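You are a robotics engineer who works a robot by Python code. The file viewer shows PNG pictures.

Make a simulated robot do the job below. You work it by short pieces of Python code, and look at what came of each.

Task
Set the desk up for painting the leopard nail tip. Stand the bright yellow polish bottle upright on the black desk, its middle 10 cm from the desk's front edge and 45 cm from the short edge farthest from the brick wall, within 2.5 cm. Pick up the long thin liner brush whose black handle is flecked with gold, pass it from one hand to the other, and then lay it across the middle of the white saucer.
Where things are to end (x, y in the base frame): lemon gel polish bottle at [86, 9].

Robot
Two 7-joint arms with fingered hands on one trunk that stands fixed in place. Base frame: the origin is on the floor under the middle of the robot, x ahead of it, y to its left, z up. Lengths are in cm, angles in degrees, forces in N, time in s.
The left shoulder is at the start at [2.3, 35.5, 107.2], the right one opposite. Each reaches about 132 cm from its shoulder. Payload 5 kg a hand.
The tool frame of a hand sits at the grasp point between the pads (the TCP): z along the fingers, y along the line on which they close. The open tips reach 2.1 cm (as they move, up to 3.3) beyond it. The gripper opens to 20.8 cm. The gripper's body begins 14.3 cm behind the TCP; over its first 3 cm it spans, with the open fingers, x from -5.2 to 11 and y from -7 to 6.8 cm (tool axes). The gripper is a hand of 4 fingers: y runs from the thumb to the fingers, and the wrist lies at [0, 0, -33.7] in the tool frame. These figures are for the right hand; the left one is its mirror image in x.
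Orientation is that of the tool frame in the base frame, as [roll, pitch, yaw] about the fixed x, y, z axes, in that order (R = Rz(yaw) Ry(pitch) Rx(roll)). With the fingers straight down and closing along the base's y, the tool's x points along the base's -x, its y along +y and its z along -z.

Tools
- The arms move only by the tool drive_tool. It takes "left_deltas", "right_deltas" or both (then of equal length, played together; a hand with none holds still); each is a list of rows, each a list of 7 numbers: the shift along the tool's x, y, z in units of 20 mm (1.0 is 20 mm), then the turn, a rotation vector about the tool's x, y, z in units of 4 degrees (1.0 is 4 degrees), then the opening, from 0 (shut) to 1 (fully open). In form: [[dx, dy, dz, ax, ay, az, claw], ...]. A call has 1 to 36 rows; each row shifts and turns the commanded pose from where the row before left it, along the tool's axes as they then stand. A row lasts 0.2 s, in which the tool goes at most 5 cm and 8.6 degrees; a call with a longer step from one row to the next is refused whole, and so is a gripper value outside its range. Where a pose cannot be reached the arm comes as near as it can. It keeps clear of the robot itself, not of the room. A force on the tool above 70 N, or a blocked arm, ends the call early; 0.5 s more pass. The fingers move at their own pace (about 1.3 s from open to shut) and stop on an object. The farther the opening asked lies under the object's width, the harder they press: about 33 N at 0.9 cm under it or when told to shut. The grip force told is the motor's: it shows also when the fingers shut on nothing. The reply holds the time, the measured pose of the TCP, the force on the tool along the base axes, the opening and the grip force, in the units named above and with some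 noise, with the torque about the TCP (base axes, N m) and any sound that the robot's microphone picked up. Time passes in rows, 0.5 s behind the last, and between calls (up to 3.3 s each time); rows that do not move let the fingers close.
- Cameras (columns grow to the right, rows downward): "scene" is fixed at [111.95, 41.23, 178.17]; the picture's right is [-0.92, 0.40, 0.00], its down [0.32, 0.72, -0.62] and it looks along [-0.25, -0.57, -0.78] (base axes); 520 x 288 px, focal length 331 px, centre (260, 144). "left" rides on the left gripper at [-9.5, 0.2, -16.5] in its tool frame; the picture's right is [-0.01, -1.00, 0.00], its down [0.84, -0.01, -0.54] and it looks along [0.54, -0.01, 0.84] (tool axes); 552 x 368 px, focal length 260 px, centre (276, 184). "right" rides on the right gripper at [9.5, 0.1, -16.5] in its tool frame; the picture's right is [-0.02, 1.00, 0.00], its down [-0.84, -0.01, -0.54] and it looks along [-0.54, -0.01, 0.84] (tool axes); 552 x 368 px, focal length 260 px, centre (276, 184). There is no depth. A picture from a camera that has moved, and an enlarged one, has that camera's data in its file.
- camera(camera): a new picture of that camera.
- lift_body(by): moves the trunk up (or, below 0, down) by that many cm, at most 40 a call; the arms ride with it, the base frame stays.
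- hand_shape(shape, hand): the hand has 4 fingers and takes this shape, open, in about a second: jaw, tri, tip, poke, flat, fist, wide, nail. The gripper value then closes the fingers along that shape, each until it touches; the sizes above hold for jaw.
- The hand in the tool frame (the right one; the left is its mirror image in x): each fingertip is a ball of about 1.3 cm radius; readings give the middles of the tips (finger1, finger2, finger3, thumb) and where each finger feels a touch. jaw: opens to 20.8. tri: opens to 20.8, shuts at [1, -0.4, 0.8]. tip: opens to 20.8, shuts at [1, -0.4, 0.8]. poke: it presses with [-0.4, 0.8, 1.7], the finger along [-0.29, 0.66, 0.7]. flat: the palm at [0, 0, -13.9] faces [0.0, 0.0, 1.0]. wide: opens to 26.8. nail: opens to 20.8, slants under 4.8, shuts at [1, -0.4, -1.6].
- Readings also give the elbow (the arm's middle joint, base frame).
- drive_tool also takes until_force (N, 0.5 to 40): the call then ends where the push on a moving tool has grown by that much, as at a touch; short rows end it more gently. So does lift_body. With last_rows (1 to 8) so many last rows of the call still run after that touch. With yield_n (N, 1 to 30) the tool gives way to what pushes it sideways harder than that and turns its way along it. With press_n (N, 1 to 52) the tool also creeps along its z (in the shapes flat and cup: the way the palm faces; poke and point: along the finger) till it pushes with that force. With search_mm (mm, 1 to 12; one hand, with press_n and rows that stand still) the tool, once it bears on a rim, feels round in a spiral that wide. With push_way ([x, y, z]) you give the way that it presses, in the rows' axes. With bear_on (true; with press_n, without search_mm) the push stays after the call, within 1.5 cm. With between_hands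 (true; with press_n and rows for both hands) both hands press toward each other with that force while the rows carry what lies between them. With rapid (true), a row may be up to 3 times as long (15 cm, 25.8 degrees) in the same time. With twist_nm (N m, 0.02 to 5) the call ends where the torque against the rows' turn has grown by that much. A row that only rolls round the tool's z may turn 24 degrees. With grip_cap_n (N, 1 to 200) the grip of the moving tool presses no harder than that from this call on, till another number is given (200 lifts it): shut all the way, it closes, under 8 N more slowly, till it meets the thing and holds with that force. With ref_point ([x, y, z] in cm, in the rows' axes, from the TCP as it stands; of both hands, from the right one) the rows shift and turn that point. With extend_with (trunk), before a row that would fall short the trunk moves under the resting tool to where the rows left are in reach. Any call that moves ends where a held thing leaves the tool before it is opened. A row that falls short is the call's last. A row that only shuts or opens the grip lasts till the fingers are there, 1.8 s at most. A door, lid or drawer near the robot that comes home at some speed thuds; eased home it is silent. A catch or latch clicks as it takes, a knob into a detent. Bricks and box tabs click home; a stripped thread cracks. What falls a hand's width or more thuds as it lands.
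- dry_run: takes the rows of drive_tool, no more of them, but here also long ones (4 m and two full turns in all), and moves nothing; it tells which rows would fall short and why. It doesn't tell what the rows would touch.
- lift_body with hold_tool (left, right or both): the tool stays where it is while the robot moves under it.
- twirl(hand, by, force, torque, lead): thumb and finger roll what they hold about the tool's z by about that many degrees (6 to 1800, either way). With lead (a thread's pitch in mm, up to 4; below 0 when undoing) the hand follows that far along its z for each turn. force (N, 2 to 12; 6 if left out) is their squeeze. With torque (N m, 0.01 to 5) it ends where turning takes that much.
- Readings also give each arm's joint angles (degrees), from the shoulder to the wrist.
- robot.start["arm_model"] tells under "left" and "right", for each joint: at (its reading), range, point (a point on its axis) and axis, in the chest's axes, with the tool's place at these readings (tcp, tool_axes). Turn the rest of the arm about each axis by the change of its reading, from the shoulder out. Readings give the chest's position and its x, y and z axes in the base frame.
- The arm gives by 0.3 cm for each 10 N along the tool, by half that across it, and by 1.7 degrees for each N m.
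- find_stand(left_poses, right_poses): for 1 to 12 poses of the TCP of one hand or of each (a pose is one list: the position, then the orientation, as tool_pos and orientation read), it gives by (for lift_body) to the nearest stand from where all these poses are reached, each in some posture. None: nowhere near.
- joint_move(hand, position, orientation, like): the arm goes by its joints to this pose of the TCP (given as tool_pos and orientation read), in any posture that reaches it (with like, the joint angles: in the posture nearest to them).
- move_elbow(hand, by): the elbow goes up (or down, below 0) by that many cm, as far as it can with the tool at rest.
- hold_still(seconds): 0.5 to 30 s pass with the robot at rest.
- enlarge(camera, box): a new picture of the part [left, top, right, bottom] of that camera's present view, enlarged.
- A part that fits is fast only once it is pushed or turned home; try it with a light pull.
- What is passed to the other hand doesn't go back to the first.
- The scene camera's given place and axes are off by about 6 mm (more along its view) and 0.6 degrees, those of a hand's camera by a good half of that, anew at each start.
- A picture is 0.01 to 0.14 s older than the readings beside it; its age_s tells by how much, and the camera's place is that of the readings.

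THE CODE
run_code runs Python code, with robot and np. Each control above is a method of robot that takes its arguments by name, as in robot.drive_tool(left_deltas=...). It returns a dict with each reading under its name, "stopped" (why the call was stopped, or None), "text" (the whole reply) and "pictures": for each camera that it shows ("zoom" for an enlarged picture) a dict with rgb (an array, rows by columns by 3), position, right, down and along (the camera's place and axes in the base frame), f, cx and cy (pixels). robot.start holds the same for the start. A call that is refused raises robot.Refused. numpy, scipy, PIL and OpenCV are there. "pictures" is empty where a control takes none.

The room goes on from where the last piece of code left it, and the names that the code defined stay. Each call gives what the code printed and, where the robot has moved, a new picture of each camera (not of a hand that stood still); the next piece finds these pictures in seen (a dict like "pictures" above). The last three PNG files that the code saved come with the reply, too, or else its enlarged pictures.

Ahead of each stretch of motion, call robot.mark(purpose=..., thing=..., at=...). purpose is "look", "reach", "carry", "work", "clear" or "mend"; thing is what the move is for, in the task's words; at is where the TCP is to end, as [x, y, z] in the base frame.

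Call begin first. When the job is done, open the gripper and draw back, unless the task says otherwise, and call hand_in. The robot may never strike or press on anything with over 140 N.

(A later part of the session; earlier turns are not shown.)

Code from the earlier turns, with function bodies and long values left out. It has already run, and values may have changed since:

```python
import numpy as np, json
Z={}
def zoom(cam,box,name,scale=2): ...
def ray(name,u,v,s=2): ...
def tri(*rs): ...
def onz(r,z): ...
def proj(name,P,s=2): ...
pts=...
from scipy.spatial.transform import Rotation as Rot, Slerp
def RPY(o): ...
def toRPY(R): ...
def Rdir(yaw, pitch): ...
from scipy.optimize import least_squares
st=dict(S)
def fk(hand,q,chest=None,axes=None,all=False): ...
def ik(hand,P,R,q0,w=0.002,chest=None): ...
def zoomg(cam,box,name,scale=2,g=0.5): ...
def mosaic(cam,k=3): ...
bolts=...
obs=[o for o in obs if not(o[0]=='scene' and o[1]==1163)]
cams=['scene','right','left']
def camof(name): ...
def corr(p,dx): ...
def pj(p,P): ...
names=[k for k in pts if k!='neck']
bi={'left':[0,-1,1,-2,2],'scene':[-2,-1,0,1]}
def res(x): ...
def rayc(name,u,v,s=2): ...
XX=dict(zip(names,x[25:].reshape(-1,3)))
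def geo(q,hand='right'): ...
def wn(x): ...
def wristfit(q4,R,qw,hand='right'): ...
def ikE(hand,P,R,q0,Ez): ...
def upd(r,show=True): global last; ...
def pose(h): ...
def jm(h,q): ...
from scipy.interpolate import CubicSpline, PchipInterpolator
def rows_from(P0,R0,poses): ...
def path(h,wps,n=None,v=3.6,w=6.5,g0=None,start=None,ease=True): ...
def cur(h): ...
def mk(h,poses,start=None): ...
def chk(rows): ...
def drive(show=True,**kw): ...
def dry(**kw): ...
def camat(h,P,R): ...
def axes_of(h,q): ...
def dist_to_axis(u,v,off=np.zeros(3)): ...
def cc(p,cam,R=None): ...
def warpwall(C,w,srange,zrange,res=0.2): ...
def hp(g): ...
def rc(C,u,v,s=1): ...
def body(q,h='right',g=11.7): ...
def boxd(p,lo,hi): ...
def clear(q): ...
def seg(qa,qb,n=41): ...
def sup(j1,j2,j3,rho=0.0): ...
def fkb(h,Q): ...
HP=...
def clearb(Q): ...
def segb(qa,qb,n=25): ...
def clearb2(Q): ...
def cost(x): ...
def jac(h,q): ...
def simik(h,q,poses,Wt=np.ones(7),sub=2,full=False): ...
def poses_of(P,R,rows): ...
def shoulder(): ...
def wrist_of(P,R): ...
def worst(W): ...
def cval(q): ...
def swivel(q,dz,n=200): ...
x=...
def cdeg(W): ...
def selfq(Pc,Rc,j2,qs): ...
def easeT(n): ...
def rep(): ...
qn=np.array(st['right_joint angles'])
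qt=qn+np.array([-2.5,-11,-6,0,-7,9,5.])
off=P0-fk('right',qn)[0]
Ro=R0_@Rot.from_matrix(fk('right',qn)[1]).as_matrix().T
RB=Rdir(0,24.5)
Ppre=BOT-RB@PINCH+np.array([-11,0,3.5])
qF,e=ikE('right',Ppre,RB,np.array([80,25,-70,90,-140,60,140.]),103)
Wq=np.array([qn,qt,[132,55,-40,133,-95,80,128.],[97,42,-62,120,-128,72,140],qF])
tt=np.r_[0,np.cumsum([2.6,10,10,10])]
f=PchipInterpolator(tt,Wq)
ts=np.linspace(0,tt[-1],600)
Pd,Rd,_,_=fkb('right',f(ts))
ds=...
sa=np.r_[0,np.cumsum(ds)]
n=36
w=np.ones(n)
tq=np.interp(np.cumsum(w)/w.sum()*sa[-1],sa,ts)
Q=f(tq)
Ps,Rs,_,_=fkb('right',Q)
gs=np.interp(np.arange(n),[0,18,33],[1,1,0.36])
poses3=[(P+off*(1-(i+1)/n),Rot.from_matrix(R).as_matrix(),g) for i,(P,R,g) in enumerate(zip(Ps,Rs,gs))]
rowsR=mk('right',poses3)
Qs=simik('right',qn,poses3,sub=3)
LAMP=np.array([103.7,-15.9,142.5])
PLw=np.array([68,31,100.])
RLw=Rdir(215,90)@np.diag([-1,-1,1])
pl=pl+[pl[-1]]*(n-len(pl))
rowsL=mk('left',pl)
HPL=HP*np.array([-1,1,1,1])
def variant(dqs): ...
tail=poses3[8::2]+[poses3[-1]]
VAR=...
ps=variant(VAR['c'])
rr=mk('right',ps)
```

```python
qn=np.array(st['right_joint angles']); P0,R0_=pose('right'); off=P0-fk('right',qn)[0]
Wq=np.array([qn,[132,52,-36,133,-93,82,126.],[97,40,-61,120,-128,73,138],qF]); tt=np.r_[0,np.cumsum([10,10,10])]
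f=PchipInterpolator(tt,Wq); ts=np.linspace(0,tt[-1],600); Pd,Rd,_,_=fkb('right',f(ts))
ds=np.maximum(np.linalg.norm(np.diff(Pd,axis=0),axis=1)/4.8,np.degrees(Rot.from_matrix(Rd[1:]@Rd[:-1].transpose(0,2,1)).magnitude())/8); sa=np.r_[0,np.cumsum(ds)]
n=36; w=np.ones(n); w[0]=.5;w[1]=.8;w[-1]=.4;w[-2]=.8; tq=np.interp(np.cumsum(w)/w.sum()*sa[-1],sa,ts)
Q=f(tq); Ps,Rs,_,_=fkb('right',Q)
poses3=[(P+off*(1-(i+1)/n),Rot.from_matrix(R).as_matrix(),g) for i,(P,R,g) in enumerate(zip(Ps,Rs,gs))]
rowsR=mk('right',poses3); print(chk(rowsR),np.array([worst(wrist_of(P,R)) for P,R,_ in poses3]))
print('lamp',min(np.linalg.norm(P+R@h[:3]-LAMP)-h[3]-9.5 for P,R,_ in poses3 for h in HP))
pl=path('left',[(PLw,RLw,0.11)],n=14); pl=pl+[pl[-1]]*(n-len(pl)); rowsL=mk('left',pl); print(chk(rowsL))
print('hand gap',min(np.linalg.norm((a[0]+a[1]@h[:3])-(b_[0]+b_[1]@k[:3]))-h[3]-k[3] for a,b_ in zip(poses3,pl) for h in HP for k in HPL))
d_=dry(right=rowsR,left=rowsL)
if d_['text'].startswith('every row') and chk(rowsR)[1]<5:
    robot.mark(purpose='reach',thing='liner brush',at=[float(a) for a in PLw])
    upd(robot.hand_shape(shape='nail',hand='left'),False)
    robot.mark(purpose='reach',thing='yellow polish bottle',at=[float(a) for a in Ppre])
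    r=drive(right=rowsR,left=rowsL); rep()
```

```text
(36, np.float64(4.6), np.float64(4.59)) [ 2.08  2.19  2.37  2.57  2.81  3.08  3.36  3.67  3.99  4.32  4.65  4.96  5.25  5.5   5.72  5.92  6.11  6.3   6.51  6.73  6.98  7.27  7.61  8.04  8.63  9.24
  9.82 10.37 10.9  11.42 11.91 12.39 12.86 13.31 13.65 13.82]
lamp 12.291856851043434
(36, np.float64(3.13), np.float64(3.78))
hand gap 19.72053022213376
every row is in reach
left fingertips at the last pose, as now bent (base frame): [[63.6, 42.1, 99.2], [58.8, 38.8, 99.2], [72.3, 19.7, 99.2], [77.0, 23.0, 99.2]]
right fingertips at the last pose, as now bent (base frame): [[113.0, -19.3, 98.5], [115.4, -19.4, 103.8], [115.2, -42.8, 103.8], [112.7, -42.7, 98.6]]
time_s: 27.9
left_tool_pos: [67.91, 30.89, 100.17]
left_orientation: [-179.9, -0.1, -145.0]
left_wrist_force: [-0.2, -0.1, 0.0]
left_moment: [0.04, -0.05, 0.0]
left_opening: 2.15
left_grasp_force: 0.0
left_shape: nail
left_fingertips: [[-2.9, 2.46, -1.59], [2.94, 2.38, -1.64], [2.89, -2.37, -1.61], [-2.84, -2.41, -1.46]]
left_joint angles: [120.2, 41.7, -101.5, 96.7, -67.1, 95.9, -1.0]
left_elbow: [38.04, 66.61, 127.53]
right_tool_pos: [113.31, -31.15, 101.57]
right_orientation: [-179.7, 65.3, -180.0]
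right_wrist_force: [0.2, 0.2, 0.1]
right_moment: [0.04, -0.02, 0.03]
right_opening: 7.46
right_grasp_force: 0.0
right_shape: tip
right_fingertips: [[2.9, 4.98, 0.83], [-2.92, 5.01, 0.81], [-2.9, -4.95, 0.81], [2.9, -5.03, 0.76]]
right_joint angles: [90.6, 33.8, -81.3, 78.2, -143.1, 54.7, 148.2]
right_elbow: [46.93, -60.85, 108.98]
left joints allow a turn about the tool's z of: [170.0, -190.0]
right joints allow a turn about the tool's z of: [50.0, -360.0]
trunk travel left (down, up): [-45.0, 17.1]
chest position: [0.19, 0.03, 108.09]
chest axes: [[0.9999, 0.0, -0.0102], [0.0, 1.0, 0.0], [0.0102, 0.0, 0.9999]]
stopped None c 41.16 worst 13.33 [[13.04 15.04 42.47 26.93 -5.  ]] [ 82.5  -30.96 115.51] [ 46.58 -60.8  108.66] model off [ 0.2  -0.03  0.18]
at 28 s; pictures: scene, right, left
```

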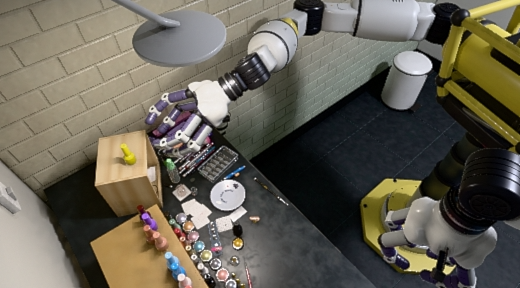

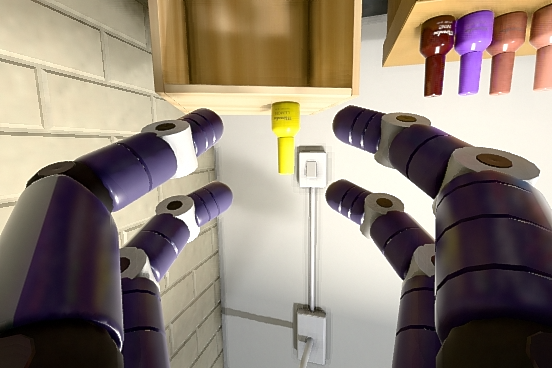

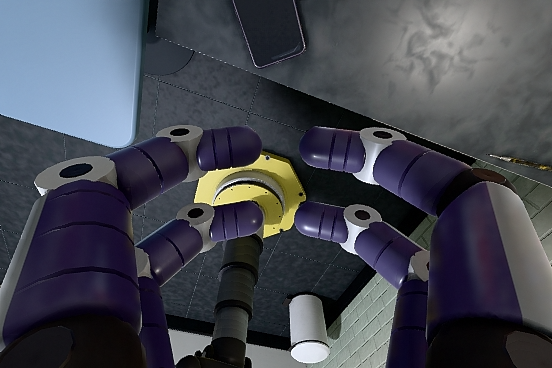

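```python
p=zoom('right',[215,85,357,180],'r_bot3'); C3=cc(p,'right')
zoom('scene',[100,70,230,180],'s_hand')
P,R=pose('right')
for nm,X in (('top',[124.59,-30.45,102.46]),('base',[124.59,-30.45,94.55]),('basefront',[122.95,-30.45,94.55])): print(nm,pj(C3,X)*2)
for t in st['right_fingertips']: print(pj(C3,P+R@np.array(t))*2)
```

```text
r_bot3 (368, 552, 3) 1006.3 237.3 383.5
s_hand (288, 520, 3) 866.5 508.7 193.7
top [560.04 657.  ]
base [557.51 107.39]
basefront [560.27  84.67]
[1074.37  323.64]
[997.35 863.34]
[ 40.61 871.2 ]
[-56.32 342.03]
at 28 s; pictures: r_bot3.png, s_hand.png
```

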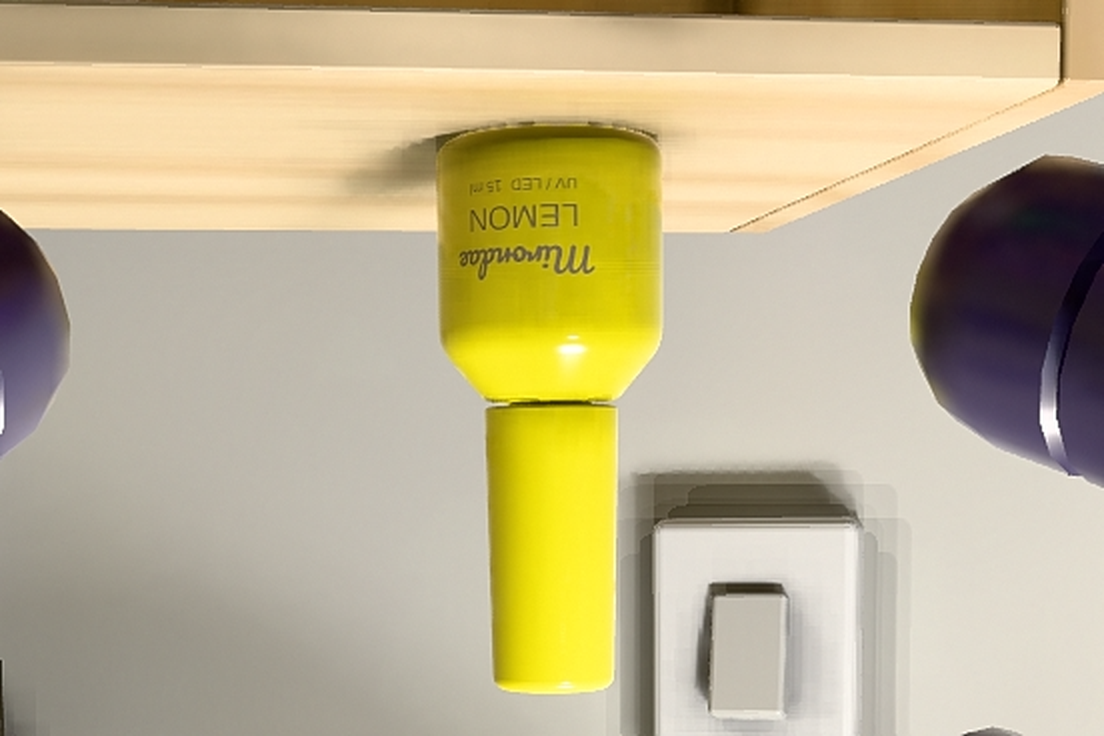

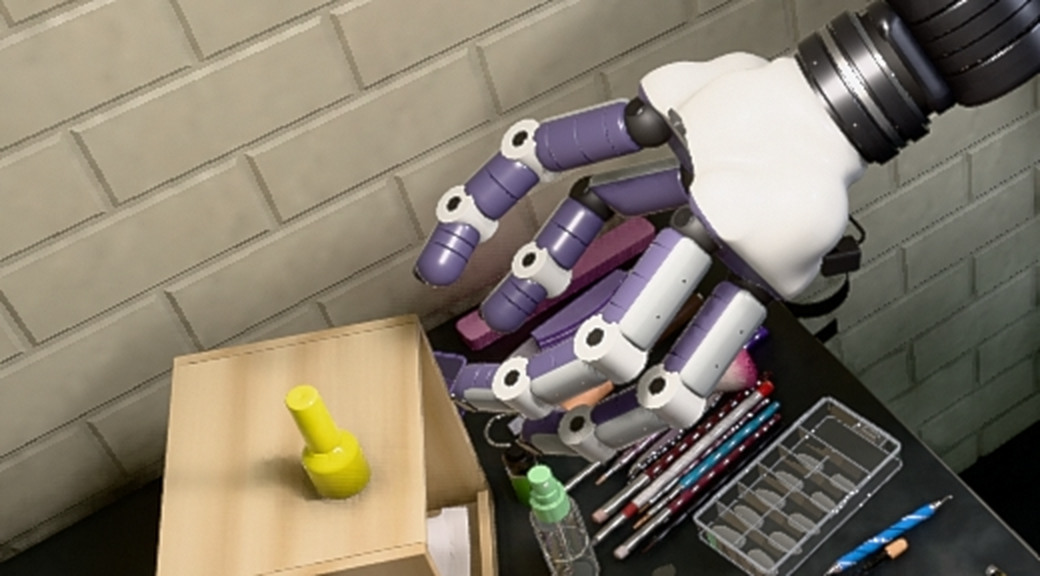

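```python
PINCH=np.array([2.9,0,0.8]); BOT=np.array([124.6,-30.37,97.1]); Pg=BOT-RB@PINCH
rows=mk('right',path('right',[(Pg+np.array([-4,0,0.9]),RB,0.32),(Pg,RB,0.27)],n=7)); print(chk(rows)); d_=dry(right=rows)
if d_['text'].startswith('every row'):
    robot.mark(purpose='reach',thing='yellow polish bottle',at=[float(a) for a in Pg])
    r=drive(right=rows)
    zoom('right',[195,70,357,200],'r_bot4'); zoom('scene',[95,120,185,175],'s_bot4')
```

```text
(7, np.float64(2.3), np.float64(0.12))
every row is in reach
right fingertips at the last pose, as now bent (base frame): [[124.6, -25.3, 97.1], [127.0, -25.3, 102.4], [126.9, -35.3, 102.4], [124.6, -35.3, 97.1]]
time_s: 29.7
left_tool_pos: [67.95, 30.9, 100.14]
left_orientation: [-179.9, -0.1, -145.0]
left_wrist_force: [0.3, -1.0, 0.3]
left_moment: [0.05, -0.01, 0.01]
left_opening: 2.15
left_grasp_force: 0.1
left_shape: nail
left_fingertips: [[-2.9, 2.46, -1.59], [2.94, 2.38, -1.64], [2.89, -2.37, -1.61], [-2.84, -2.41, -1.46]]
left_joint angles: [120.8, 41.5, -101.3, 96.3, -66.8, 96.5, -1.1]
left_elbow: [37.9, 66.44, 127.02]
right_tool_pos: [124.96, -30.51, 99.89]
right_orientation: [179.7, 65.5, 179.6]
right_wrist_force: [0.1, 0.3, 0.2]
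right_moment: [-0.02, -0.02, -0.05]
right_opening: 5.63
right_grasp_force: 0.1
right_shape: tip
right_fingertips: [[2.84, 3.99, 0.82], [-3.01, 3.95, 0.81], [-2.84, -4.05, 0.83], [2.82, -4.02, 0.84]]
right_joint angles: [91.3, 20.1, -81.2, 48.9, -136.0, 42.3, 135.2]
right_elbow: [51.38, -49.58, 108.69]
right joints allow a turn about the tool's z of: [60.0, -330.0]
trunk travel left (down, up): [-45.1, 17.0]
chest position: [0.27, 0.07, 107.34]
chest axes: [[0.9999, 0.0, -0.0121], [0.0, 1.0, 0.0], [0.0121, 0.0, 0.9999]]
r_bot4 (368, 552, 3) 735.3 276.0 322.7
s_bot4 (288, 520, 3) 1733.0 888.4 125.7
at 30 s; pictures: scene, right, r_bot4.png, s_bot4.png
```

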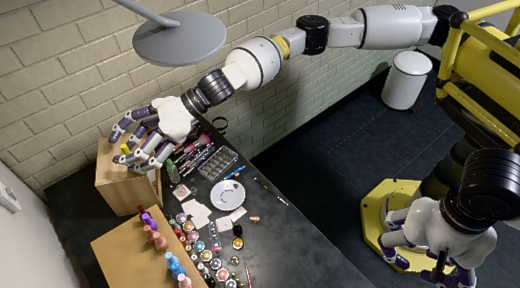

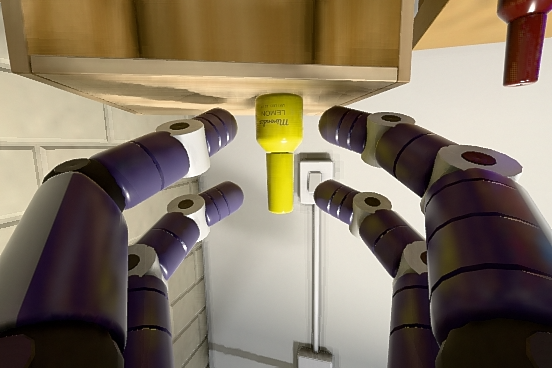

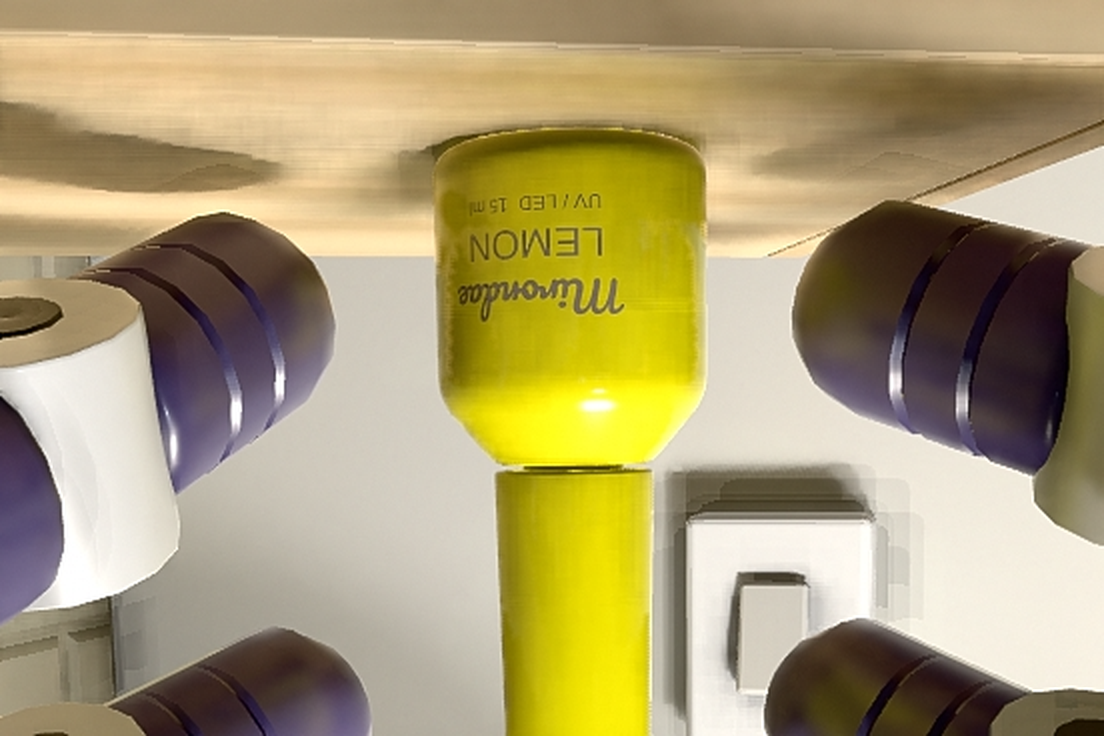

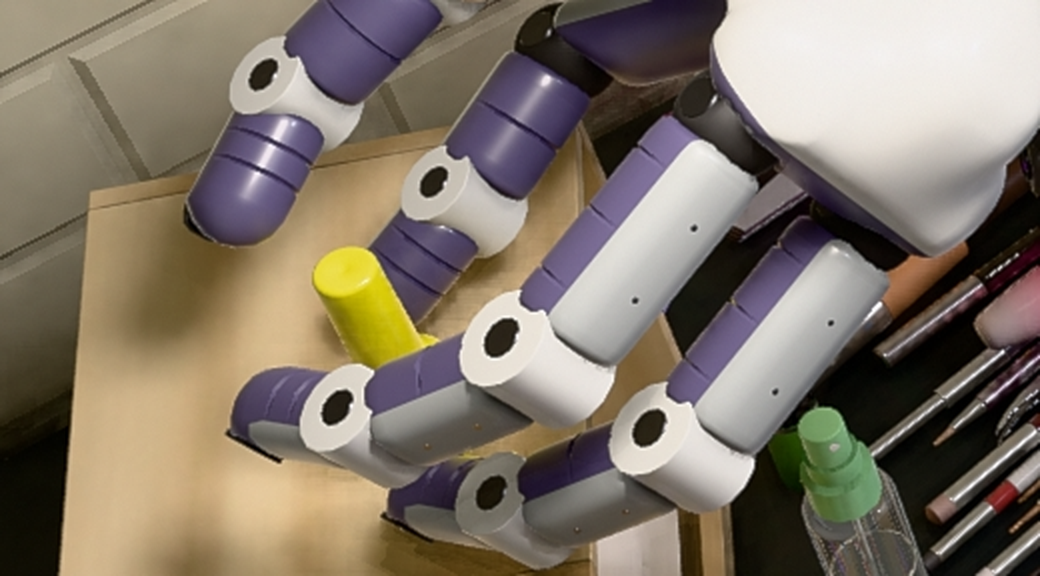

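```python
robot.mark(purpose='reach',thing='yellow polish bottle',at=[float(a) for a in Pg])
r=drive(right=[[0,0,0,0,0,0,0.1]],grip_cap_n=12)
zoom('right',[195,70,357,230],'r_bot5')
```

```text
time_s: 30.9
left_tool_pos: [67.94, 30.9, 100.16]
left_orientation: [-179.9, -0.1, -145.0]
left_wrist_force: [0.3, -0.2, -0.2]
left_mean force: [-0.2, 0.03, 0.01]
left_moment: [-0.01, 0.01, 0.0]
left_opening: 2.15
left_grasp_force: 0.0
left_shape: nail
left_fingertips: [[-2.9, 2.46, -1.59], [2.94, 2.38, -1.64], [2.89, -2.37, -1.61], [-2.84, -2.41, -1.46]]
left_joint angles: [120.8, 41.5, -101.3, 96.3, -66.8, 96.5, -1.1]
left_elbow: [37.8, 66.52, 126.8]
right_tool_pos: [124.93, -30.49, 99.92]
right_orientation: [179.9, 65.7, 179.8]
right_wrist_force: [-0.5, 0.4, 0.3]
right_mean force: [-0.04, 0.03, -0.3]
right_moment: [0.04, 0.02, -0.03]
right_opening: 2.61
right_grasp_force: 11.7
right_shape: tip
right_fingertips: [[2.91, 2.59, 0.82], [-2.95, 1.21, 0.37], [-2.97, -1.31, 0.28], [2.92, -2.6, 0.79]]
right_touch: [[2.93, 1.64, 0.89], -, -, [2.94, -1.59, 0.64]]
right_joint angles: [91.3, 20.1, -81.3, 49.2, -136.5, 42.3, 135.6]
right_elbow: [51.68, -49.62, 108.32]
right joints allow a turn about the tool's z of: [60.0, -330.0]
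trunk travel left (down, up): [-45.1, 17.0]
chest position: [0.27, 0.07, 107.34]
chest axes: [[0.9999, 0.0, -0.012], [0.0, 1.0, 0.0], [0.012, 0.0, 0.9999]]
r_bot5 (368, 552, 3) 597.5 276.0 262.2
at 31 s; pictures: scene, right, r_bot5.png
```

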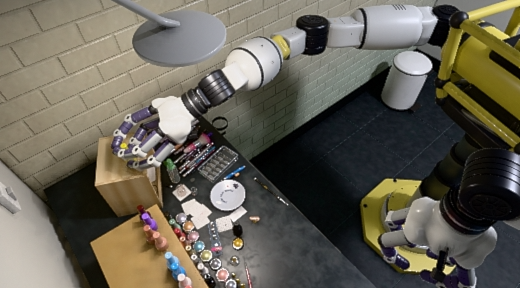

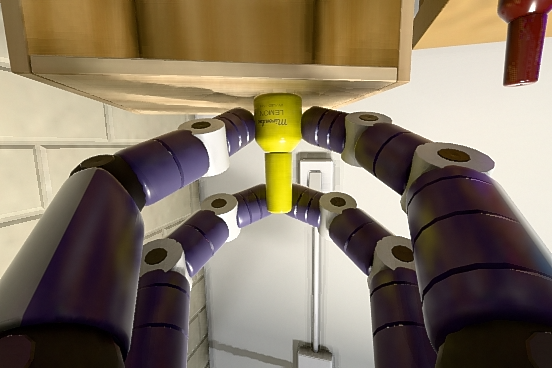

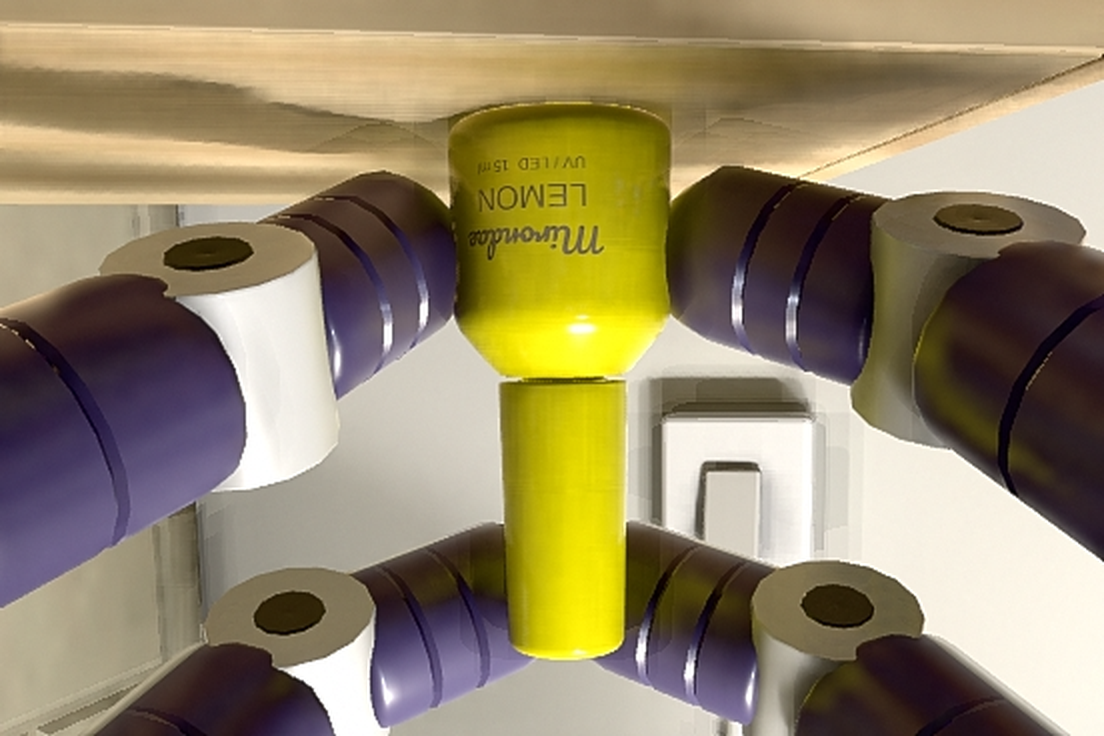

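```python
P,R=pose('right'); pin=P+R@PINCH; print(pin)
TG=np.array([85.9,8.9,79.3]); RP=Rdir(40,24.5)
def tcp(pin,R): return np.array(pin,float)-R@PINCH
wps=[(tcp(pin+[-0.5,0,2.5],RB),RB,.1),(tcp([116,-26,101.5],Rdir(5,24.5)),Rdir(5,24.5),.1),(tcp([100,-9,97],Rdir(23,24.5)),Rdir(23,24.5),.1),(tcp([88,6.5,86],Rdir(38,24.5)),Rdir(38,24.5),.1),(tcp(TG,RP),RP,.1)]
ps=path('right',wps,v=3.2); rows=mk('right',ps); print(chk(rows))
print(np.array([np.r_[a+b_@PINCH,a+b_@np.array([12,0,-16.5]),worst(wrist_of(a,b_))] for a,b_,_ in ps]))
d_=dry(right=rows+[list(np.r_[RP.T@np.array([0,0,-1.5]),0,0,0,.1])])
```

```text
[124.47 -30.49  96.95]
(23, np.float64(3.76), np.float64(2.49))
[[124.29 -30.49  98.4  104.78 -30.46  97.27  22.85]
 [123.47 -30.36  99.9  103.95 -30.43  98.8   22.1 ]
 [120.96 -29.12 100.86 101.45 -29.67  99.75  19.96]
 [117.78 -27.21 101.4   98.3  -28.47 100.29  17.84]
 [115.16 -25.37 101.49  95.74 -27.3  100.38  16.47]
 [112.87 -23.44 101.3   93.53 -26.08 100.19  15.52]
 [110.65 -21.32 100.92  91.44 -24.74  99.81  14.81]
 [108.51 -19.07 100.38  89.46 -23.29  99.27  14.31]
 [106.45 -16.73  99.71  87.59 -21.77  98.61  13.98]
 [104.45 -14.36  98.95  85.83 -20.22  97.85  13.8 ]
 [102.51 -12.01  98.13  84.16 -18.66  97.03  13.74]
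 [100.62  -9.74  97.29  82.56 -17.13  96.18  13.77]
 [ 98.77  -7.52  96.39  81.01 -15.61  95.29  13.88]
 [ 96.91  -5.17  95.31  79.49 -13.98  94.2   14.12]
 [ 95.06  -2.76  94.03  78.03 -12.29  92.92  14.48]
 [ 93.27  -0.39  92.57  76.64 -10.6   91.46  14.94]
 [ 91.59   1.87  90.94  75.36  -8.97  89.84  15.47]
 [ 90.06   3.9   89.16  74.2   -7.47  88.05  16.03]
 [ 88.71   5.64  87.24  73.17  -6.17  86.13  16.58]
 [ 87.59   6.99  85.12  72.3   -5.14  84.02  17.07]
 [ 86.66   8.06  82.39  71.57  -4.31  81.28  17.55]
 [ 86.11   8.67  80.24  71.12  -3.83  79.13  17.89]
 [ 85.9    8.9   79.3   70.95  -3.64  78.19  18.04]]
every row is in reach
right fingertips at the last pose, as now bent (base frame): [[84.4, 11.1, 76.5], [86.8, 11.3, 82.0], [88.4, 9.4, 82.0], [87.7, 7.1, 76.5]]
at 31 s; pictures: scene
```

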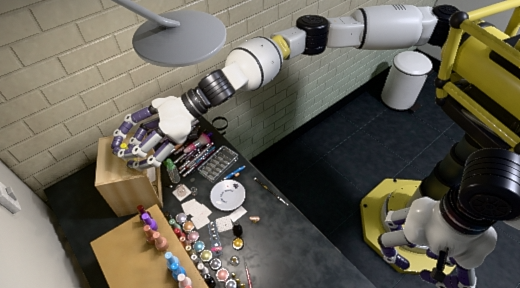

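```python
robot.mark(purpose='carry',thing='yellow polish bottle',at=[float(a) for a in tcp([85.9,8.9,77],RP)])
r=drive(right=rows)
zoom('right',[195,70,357,230],'r_bot6'); zoom('scene',[240,200,360,280],'s_bot6')
```

```text
time_s: 36.0
left_tool_pos: [67.94, 30.89, 100.16]
left_orientation: [-179.8, -0.1, -145.0]
left_wrist_force: [-0.3, -0.4, 0.0]
left_moment: [0.04, 0.02, -0.01]
left_opening: 2.15
left_grasp_force: 0.0
left_shape: nail
left_fingertips: [[-2.9, 2.46, -1.59], [2.94, 2.38, -1.64], [2.89, -2.37, -1.61], [-2.84, -2.41, -1.46]]
left_joint angles: [121.0, 41.5, -101.4, 96.2, -66.6, 96.5, -1.2]
left_elbow: [37.47, 66.45, 127.22]
right_tool_pos: [86.07, 9.46, 82.66]
right_orientation: [179.8, 65.5, -140.1]
right_wrist_force: [0.6, -0.3, -0.1]
right_moment: [0.04, -0.01, 0.04]
right_opening: 2.57
right_grasp_force: 11.7
right_shape: tip
right_fingertips: [[2.91, 2.59, 0.82], [-2.95, 1.21, 0.37], [-2.97, -1.31, 0.28], [3.0, -2.62, 0.78]]
right_touch: [[2.99, 1.62, 0.86], -, -, [2.96, -1.57, 0.78]]
right_joint angles: [73.6, 26.3, -81.2, 103.8, -152.9, 45.3, 144.9]
right_elbow: [47.77, -54.93, 94.07]
right joints allow a turn about the tool's z of: [90.0, -350.0]
trunk travel left (down, up): [-45.1, 17.0]
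chest position: [0.25, -0.08, 107.08]
chest axes: [[0.9999, 0.0, -0.0125], [0.0, 1.0, 0.0001], [0.0125, -0.0001, 0.9999]]
r_bot6 (368, 552, 3) 597.5 276.0 262.2
s_bot6 (288, 520, 3) 1191.4 116.0 -201.6
at 36 s; pictures: scene, right, r_bot6.png, s_bot6.png
```

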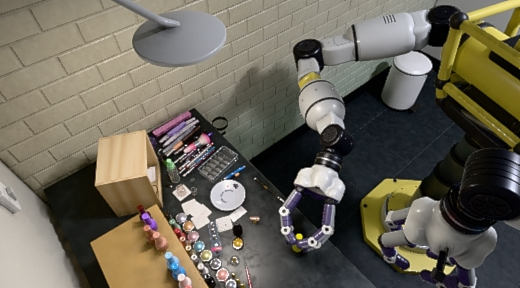

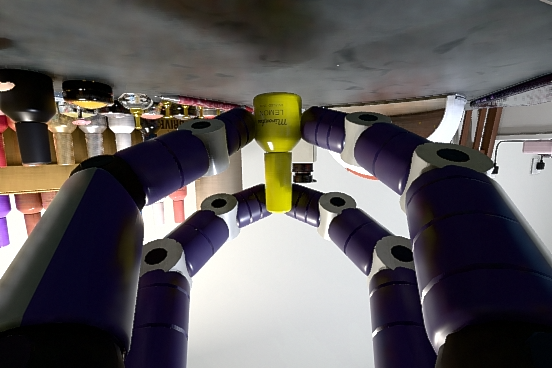

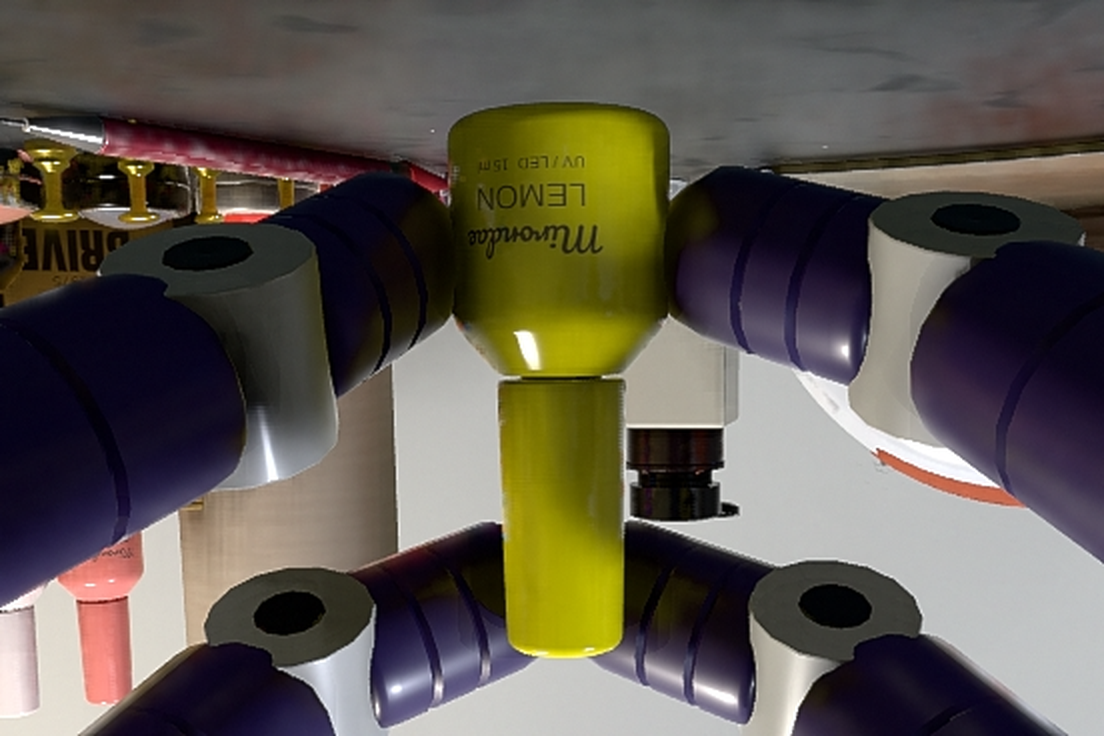

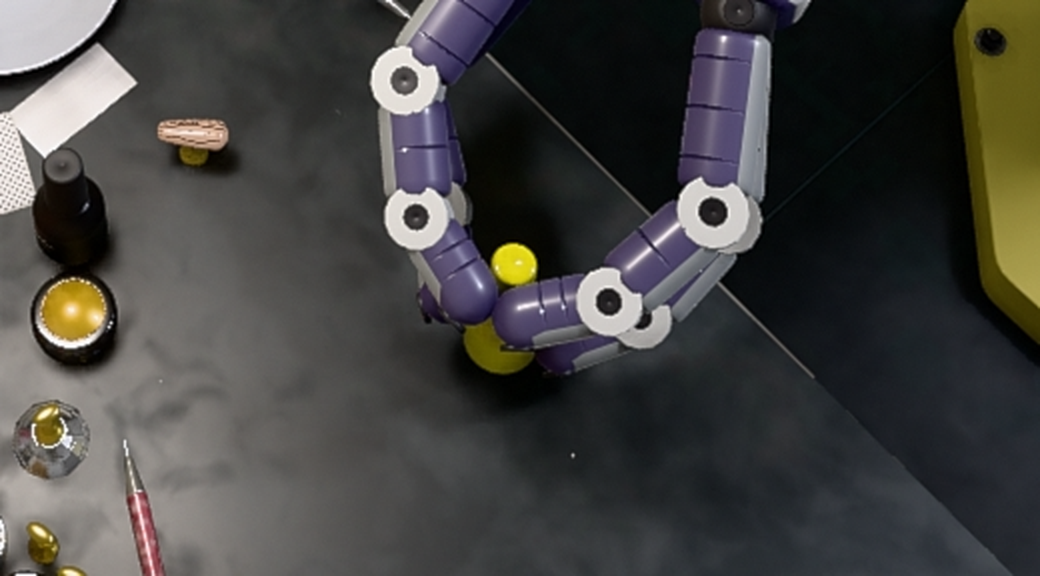

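```python
P,R=pose('right'); print(P+R@PINCH)
steps=[np.array([0.1,-0.1,-0.5])]*2+[np.array([0,0,-0.5])]+[np.array([0,0,-0.3])]*7
rows=[list(np.r_[R.T@s/2,0,0,0,.1]) for s in steps]
r=drive(right=rows,until_force=2.5)
P,R=pose('right'); print(P+R@PINCH,r['stopped'])
zoom('right',[195,70,357,230],'r_bot7')
```

```text
[85.7   9.16 79.69]
time_s: 38.2
left_tool_pos: [67.93, 30.9, 100.15]
left_orientation: [-179.9, -0.1, -145.0]
left_wrist_force: [0.5, 0.0, -1.6]
left_moment: [-0.02, -0.01, -0.02]
left_opening: 2.15
left_grasp_force: 0.1
left_shape: nail
left_fingertips: [[-2.9, 2.46, -1.59], [2.94, 2.38, -1.64], [2.89, -2.37, -1.61], [-2.84, -2.41, -1.46]]
left_joint angles: [120.9, 41.5, -101.5, 96.2, -66.7, 96.4, -1.1]
left_elbow: [37.54, 66.54, 127.04]
right_tool_pos: [86.47, 9.31, 80.01]
right_orientation: [179.7, 65.3, -140.3]
right_wrist_force: [-0.5, -0.5, 1.0]
right_moment: [-0.01, 0.01, -0.01]
right_opening: 2.57
right_grasp_force: 12.2
right_shape: tip
right_fingertips: [[2.91, 2.59, 0.82], [-2.95, 1.21, 0.37], [-2.97, -1.31, 0.28], [2.86, -2.65, 0.79]]
right_touch: [[2.89, 1.67, 0.94], -, -, [2.94, -1.63, 0.83]]
right_joint angles: [71.5, 26.3, -81.4, 102.6, -154.8, 43.6, 144.8]
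right_elbow: [47.34, -54.59, 92.16]
right joints allow a turn about the tool's z of: [100.0, -350.0]
trunk travel left (down, up): [-45.1, 17.0]
chest position: [0.34, 0.07, 107.35]
chest axes: [[0.9999, 0.0, -0.0122], [0.0, 1.0, 0.0], [0.0122, 0.0, 0.9999]]
stopped in row 8 (right hand): the force on the tool changed by as much as was asked; the commanded pose now lies on the row's line, as far along as the tool got
[86.09  9.   77.04] stopped in row 8 (right hand): the force on the tool changed by as much as was asked; the commanded pose now lies on the row's line, as far along as the tool got
r_bot7 (368, 552, 3) 597.5 276.0 262.2
at 38 s; pictures: scene, right, r_bot7.png
```

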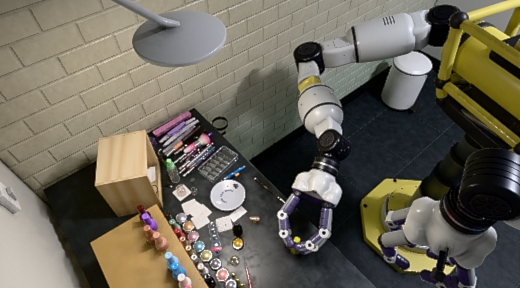

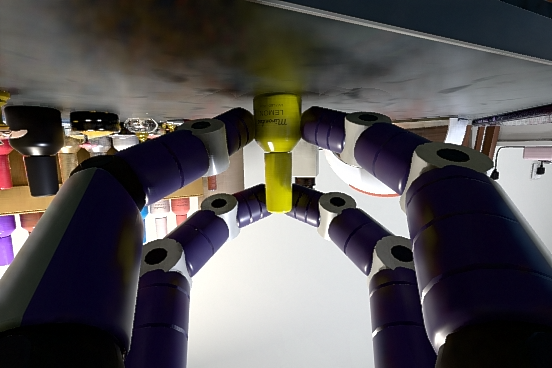

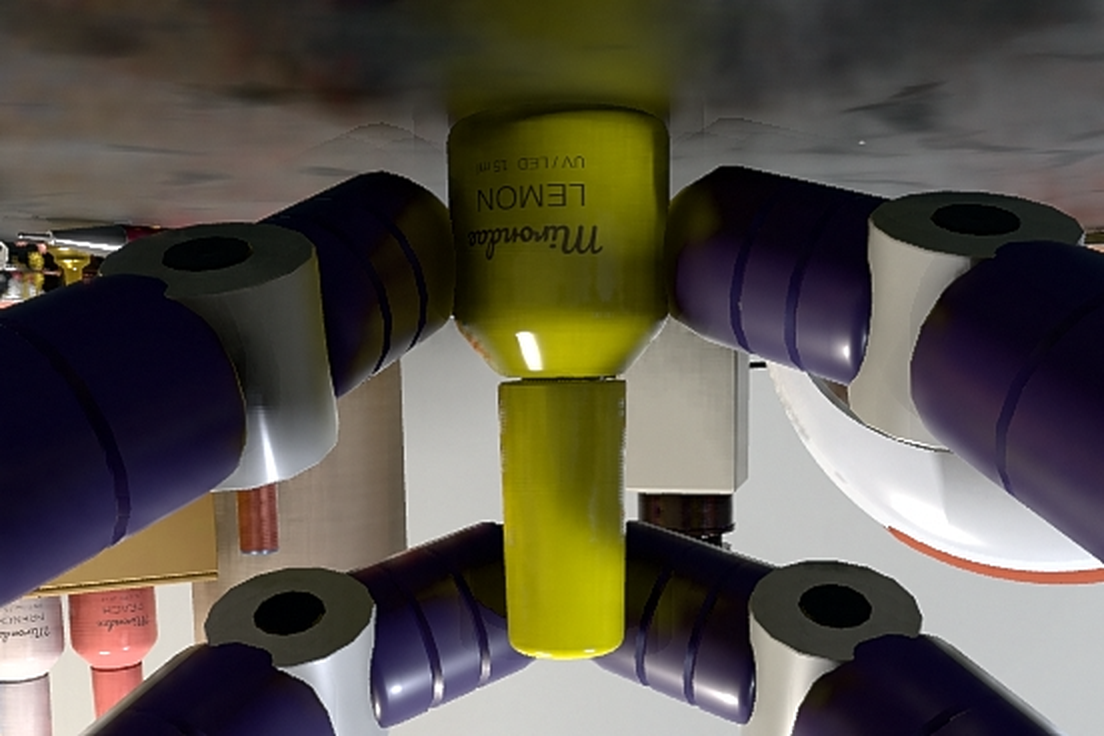

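```python
BOTP=np.array([86.09,9.0,75.0])
def corc(p,dx):
    # correction in the camera's own axes
    B=np.column_stack([p['right'],p['down'],p['along']]).astype(float); return corr(p,np.r_[B@dx[:3],B@dx[3:]])
Z['s_bot7']=zoom('scene',[255,212,341,260],'s_bot7')
extra=[('r_bot3',553,687,'btop'),('r_bot2',580,667,'btop'),('s_bot',404,192,'btop'),('r_bot2',112,334,'box_fl'),('r_bot2',775,322,'box_fr'),('r_bot2',81,544,'box_bl'),('r_bot2',655,521,'box_br'),('r_bot',795,714,'box_br'),('r_bot3',771,232,'box_br')]
allobs=[(nm,u,v,k) for k in names for nm,u,v in pts[k]]+extra
pn=names+['btop','box_br']; X0=np.array([XX[k] for k in names]+[[124.5,-30.45,103],[136,-25.7,95]])
def res2(x):
    D={c:x[6*i:6*i+6] for i,c in enumerate(cams)}; gx,gy,ga,gs,br,bz,ba=x[18:25]; X=dict(zip(pn,x[25:].reshape(-1,3)))
    n_=np.array([np.cos(ga),np.sin(ga),0]);u_=np.array([np.sin(ga),-np.cos(ga),0]); r=[]
    C={c:corc(Z['M'+c],D[c]) for c in cams}
    for c,u,v,a,b in obs: r+=list((pj(C[c],np.array([gx,gy,0])+gs*(a*n_+b*u_))-[u+.5,v+.5])/1.0)
    for c,l in bolts.items():
        for (u,v),k in zip(l,bi[c]):
            an=np.radians(ba+60*k); r+=list((pj(C[c],[br*np.cos(an),br*np.sin(an),bz])-[u+.5,v+.5])/1.2)
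    for nm,u,v,k in allobs: r+=list((pj(corc(Z[nm],D[camof(nm)]),X[k])*2-[u+.5,v+.5])/3)
    for k in('speck1','speck2','paperc','paperc2'): r.append((X[k][2]-75.03)/0.1)
    for k in('box_fl','box_fr','box_bl','box_br'): r.append((X[k][2]-94.95)/0.12)
    r+=list((X['btop'][:2]-[124.45,-30.42])/[0.25,0.08])
    for c in cams:
        s=(0.45,0.45) if c=='scene' else (0.25,0.25)
        r+=list(D[c][:3]/s[0])+list(D[c][3:]/s[1])
    return np.array(r)
s=least_squares(res2,np.r_[np.zeros(18),x[18:25],X0.ravel()]); x2=s.x; print('rms',np.sqrt(np.mean(s.fun**2))); print(x2[:18].reshape(3,6),x2[18:25])
DC={c:x2[6*i:6*i+6] for i,c in enumerate(cams)}; XX=dict(zip(pn,x2[25:].reshape(-1,3)))
for k in pn: print(k,XX[k])
def K(name): return corc(Z[name],DC[camof(name)])
def r2(name,u,v): return rc(K(name),u,v,2)
print('len',[np.linalg.norm(XX[k]-XX['butt']) for k in('ferr','ferr_end','tip')])
# saucer rim: circle fit in both views
rimS=[(54,320),(453,305),(270,139),(240,487),(100,205),(410,195),(400,425),(105,432)]
rimR=[(191,563),(561,530),(400,417),(355,683),(250,462),(500,445),(500,631),(240,649)]
def rr_(x): return [np.linalg.norm(onz(r2(nm,u,v),x[2])[:2]-x[:2])-x[3] for nm,l in(('s_br2',rimS),('r_br2',rimR)) for u,v in l]
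s=least_squares(rr_,[98,-18,76.5,5.5]); SAU=s.x; print('saucer',SAU,np.round(s.fun,2))
for nm,a,b_ in (('white blob',(147,398),(410,618)),('leaf a',(178,350),(342,587)),('leaf end',(246,387),(441,558)),('flower',(344,208),(294,467))): print(nm,tri(r2('s_br2',*a),r2('r_br2',*b_)))
print('nail tip',tri(r2('s_brush',553,493),r2('r_br2',783,420)),'stand',onz(r2('r_br2',760,378),75.2))
```

```text
s_bot7 (288, 520, 3) 1985.7 32.0 -408.0
Traceback (most recent call last):
  File "code49", line 26, in <module>
    s=least_squares(res2,np.r_[np.zeros(18),x[18:25],X0.ravel()]); x2=s.x; print('rms',np.sqrt(np.mean(s.fun**2))); print(x2[:18].reshape(3,6),x2[18:25])
  File "code49", line 11, in res2
    D={c:x[6*i:6*i+6] for i,c in enumerate(cams)}; gx,gy,ga,gs,br,bz,ba=x[18:25]; X=dict(zip(pn,x[25:].reshape(-1,3)))
                                                                                                ~~~~~~~~~~~~~~^^^^^^
ValueError: cannot reshape array of size 41 into shape (3)
at 38 s; pictures: s_bot7.png
```

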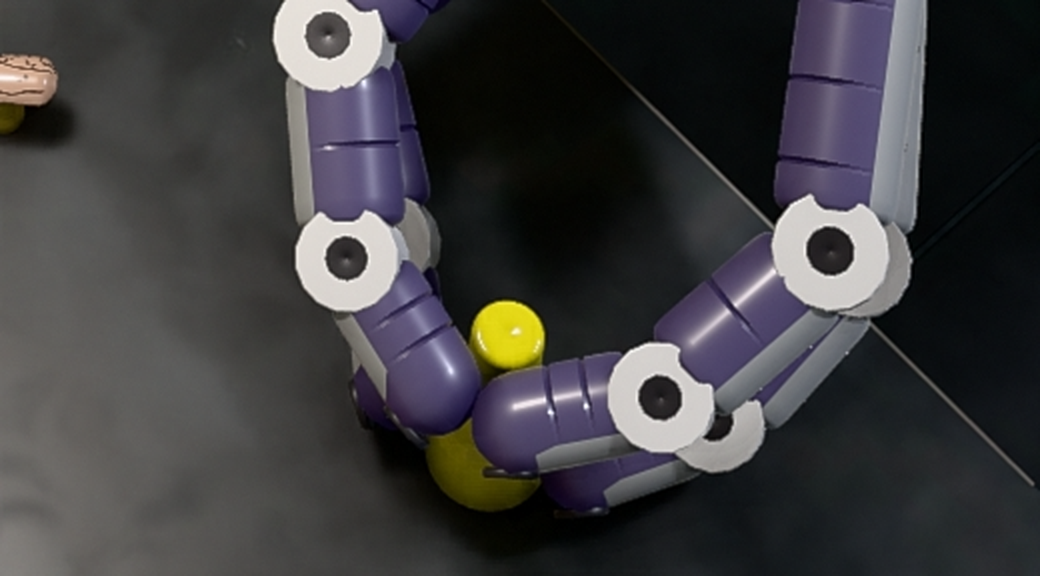

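```python
def res3(x):
    r=list(res2(x)); X=dict(zip(pn,x[25:].reshape(-1,3)))
    top=np.array([86.07,9.03,X['btop'][2]-19.92])
    return np.array(r+list((pj(corc(Z['s_bot7'],x[:6]),top)*2-[508.5,334.5])/6))
s=least_squares(res3,np.r_[np.zeros(18),60.2,-52.2,0.278,40.2,27.3,6,14.7,X0.ravel()]); x2=s.x; print('rms',np.sqrt(np.mean(s.fun**2))); print(x2[:18].reshape(3,6),x2[18:25])
DC={c:x2[6*i:6*i+6] for i,c in enumerate(cams)}; XX=dict(zip(pn,x2[25:].reshape(-1,3)))
for k in pn: print(k,XX[k])
def K(name): return corc(Z[name],DC[camof(name)])
def r2(name,u,v): return rc(K(name),u,v,2)
print('len',[np.linalg.norm(XX[k]-XX['butt']) for k in('ferr','ferr_end','tip')])
rimS=[(54,320),(453,305),(270,139),(240,487),(100,205),(410,195),(400,425),(105,432)]
rimR=[(191,563),(561,530),(400,417),(355,683),(250,462),(500,445),(500,631),(240,649)]
def rr_(x): return [np.linalg.norm(onz(r2(nm,u,v),x[2])[:2]-x[:2])-x[3] for nm,l in(('s_br2',rimS),('r_br2',rimR)) for u,v in l]
s=least_squares(rr_,[98,-18,76.5,5.5]); SAU=s.x; print('saucer',SAU,np.round(s.fun,2))
for nm,a,b_ in (('white blob',(147,398),(410,618)),('leaf a',(178,350),(342,587)),('leaf end',(246,387),(441,558)),('flower',(344,208),(294,467))): print(nm,tri(r2('s_br2',*a),r2('r_br2',*b_)))
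print('nail tip',tri(r2('s_brush',553,493),r2('r_br2',783,420)),'stand',onz(r2('r_br2',760,378),75.2))
```

```text
rms 0.6249412599141501
[[ 0.59 -0.13 -0.15  0.57 -0.42  0.41]
 [-0.09 -0.1   0.33 -0.2  -0.43 -0.03]
 [ 0.08 -0.08 -0.42 -0.16 -0.23 -0.01]] [ 60.56 -52.14   0.28  40.23  27.46   5.35  14.53]
butt [ 87.22 -20.71  75.32]
ferr [82.38 -9.19 75.41]
ferr_end [80.92 -5.86 75.41]
tip [80.46 -4.72 75.41]
speck1 [ 90.34 -15.79  75.02]
speck2 [ 85.59 -11.63  75.02]
red [ 97.43 -21.46  75.81]
paperc [ 95.82 -12.49  75.02]
paperc2 [94.91 -9.76 75.04]
bluetip [ 98.59 -24.9   75.39]
corner [ 96.81 -66.01  74.78]
box_fl [117.79 -41.95  94.89]
box_fr [121.05 -23.29  94.93]
box_bl [132.54 -44.49  94.96]
btop [124.36 -30.43 102.83]
box_br [135.64 -25.86  94.98]
len [np.float64(12.495144532043456), np.float64(16.13407639529876), np.float64(17.365305469850725)]
saucer [ 98.73 -17.83  76.5    6.06] [ 0.04  0.04 -0.02  0.06  0.15  0.03  0.12 -0.06 -0.06  0.04 -0.04  0.05  0.02 -0.14 -0.12 -0.1 ]
white blob (array([102.68, -16.53,  75.8 ]), [0.047950982959646414, 0.04795098295965416])
leaf a (array([101.35, -18.44,  75.07]), [0.27561555397550846, 0.27561555397549853])
leaf end (array([ 99.82, -15.54,  75.96]), [0.0693817288183945, 0.06938172881839491])
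flower (array([ 94.87, -20.24,  76.06]), [0.003803462449383214, 0.003803462449379887])
nail tip (array([93.88, -5.23, 77.22]), [0.007017094023909014, 0.007017094023923097]) stand [93.91 -5.27 75.2 ]
at 38 s; pictures: none, as the robot has not moved
```

```python
B0=XX['butt'].copy(); ub=XX['ferr_end']-B0; ub[2]=0; ub/=np.linalg.norm(ub); B0[2]=75.4; print(ub,np.degrees(np.arctan2(ub[1],ub[0])))
def Rxz(x,z):
    x=np.array(x,float);x/=np.linalg.norm(x); z=np.array(z,float); z-=x*(x@z); z/=np.linalg.norm(z); return np.column_stack([x,np.cross(z,x),z])
RLp=Rxz(-ub,[0,0,-1]); SL=12.55
PLp=B0+SL*ub; PLp[2]=75.0
ah=np.radians(18); uh=np.array([np.cos(ah),np.sin(ah),0]); lh=np.array([-uh[1],uh[0],0]); tl=np.radians(84)
RLh=Rxz(-uh,-lh*np.sin(tl)+[0,0,-np.cos(tl)]); RRh=Rxz(-uh,lh*np.sin(tl)+[0,0,-np.cos(tl)])
PLh=np.array([80,-3,99.]); SR=3.55; PRh=PLh-(SL-SR)*uh
RRl=Rxz(-uh,[0,0,-1]); PRl=np.r_[SAU[:2],77.6]-(8.6-SR)*uh
qL=np.array(st['left_joint angles']); qR=np.array(st['right_joint angles'])
for nm,h,P,R in (('pick','left',PLp,RLp),('handL','left',PLh,RLh),('handR','right',PRh,RRh),('lay','right',PRl,RRl)):
    print(nm,P,robot.find_stand(**{h+'_poses':[[float(a) for a in np.r_[P,toRPY(R)]]]})['text'],wrist_of(P,R),ik(h,P,R,qL if h=='left' else qR))
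P,R=pose('right')
Rw=Slerp([0,1],Rot.from_matrix([R,RRh]))(0.8).as_matrix(); PRw=np.array([66,-24,101.])
wps=[(P-7*R[:,2]+[0,0,1],R,0.3),(np.array([71,-6,94.]),Slerp([0,1],Rot.from_matrix([R,RRh]))(0.25).as_matrix(),0.25),(PRw,Rw,0.2)]
pr=path('right',wps,g0=0.3,v=3.5); print(len(pr))
Qs=simik('right',qR,pr); print(np.c_[Qs,clearb(Qs)[0][:,:3],[worst(wrist_of(a,b_)) for a,b_,_ in pr]][::2])
PLa=PLp+[0,0,6.5]
pl=path('left',[(np.array([73,10,96.]),Slerp([0,1],Rot.from_matrix([pose('left')[1],RLp]))(0.5).as_matrix(),0.1),(PLa+[-1,2.5,4.5],RLp,0.09),(PLa,RLp,0.09)],v=3.3); print(len(pl))
print(simik('left',qL,pl)[::3])
```

```text
[-0.39  0.92  0.  ] 112.99827500624811
pick [82.32 -9.16 75.  ] by: 0.0 [ 82.32  -9.16 108.7 ] (array([ 101.4 ,   -6.58, -110.83,   50.98,  -67.58,   80.17,   76.64]), np.float64(0.0007557724107183614))
handL [80. -3. 99.] by: 0.0 [ 69.64  28.88 102.52] (array([ 69.11,  39.74, -66.32, 101.55, -64.05,  23.66, -39.65]), np.float64(0.001182409558468634))
handR [71.44 -5.78 99.  ] by: -10.0 [ 81.8  -37.66 102.52] (array([ 53.56,  21.65, -26.88,  80.5 , -57.85,  87.7 , 121.12]), np.float64(0.0008675287048457567))
lay [ 93.92 -19.39  77.6 ] by: 0.0 [ 93.92 -19.39 111.3 ] (array([  84.19,   10.34,  -65.89,   46.22, -110.84,  101.68,  104.37]), np.float64(0.0016393731491973328))
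18
[[  71.61   27.44  -81.17  104.78 -154.72   44.84  145.23   17.38   24.92   30.82   17.56]
 [  72.76   32.31  -80.18  112.81 -153.17   48.29  146.15   14.04   21.94   29.03   14.19]
 [  75.83   38.79  -78.71  119.88 -143.94   48.53  145.62    9.97   17.85   27.21   10.14]
 [  80.68   46.4   -77.48  122.9  -123.91   43.9   140.46    5.97   13.1    27.87    6.2 ]
 [  83.83   52.84  -76.41  121.62  -99.47   40.37  128.11    3.29    9.22   30.5     3.54]
 [  82.79   57.2   -72.47  117.76  -75.93   43.17  113.59    1.71    6.35   34.15    1.96]
 [  79.66   59.61  -67.48  111.86  -56.91   50.94  103.38    0.9     4.17   35.29    1.12]
 [  76.68   60.28  -64.24  104.19  -42.32   60.97   98.08    0.65    2.52   37.13    0.84]
 [  74.5    59.55  -63.08   96.44  -32.35   70.4    96.57    0.81    1.53   38.64    0.97]]
17
[[ 120.91   40.21 -101.6    95.98  -66.37   95.85    1.89]
 [ 120.32   31.18 -103.01   91.75  -64.81   92.24   21.11]
 [ 119.02   21.45 -104.98   84.86  -63.53   88.77   39.65]
 [ 116.87   11.13 -107.68   74.49  -62.     86.02   58.81]
 [ 112.71    0.37 -110.74   60.49  -60.71   84.31   74.66]
 [ 107.31   -6.66 -112.43   50.7   -61.67   82.72   75.22]]
at 38 s; pictures: scene
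```

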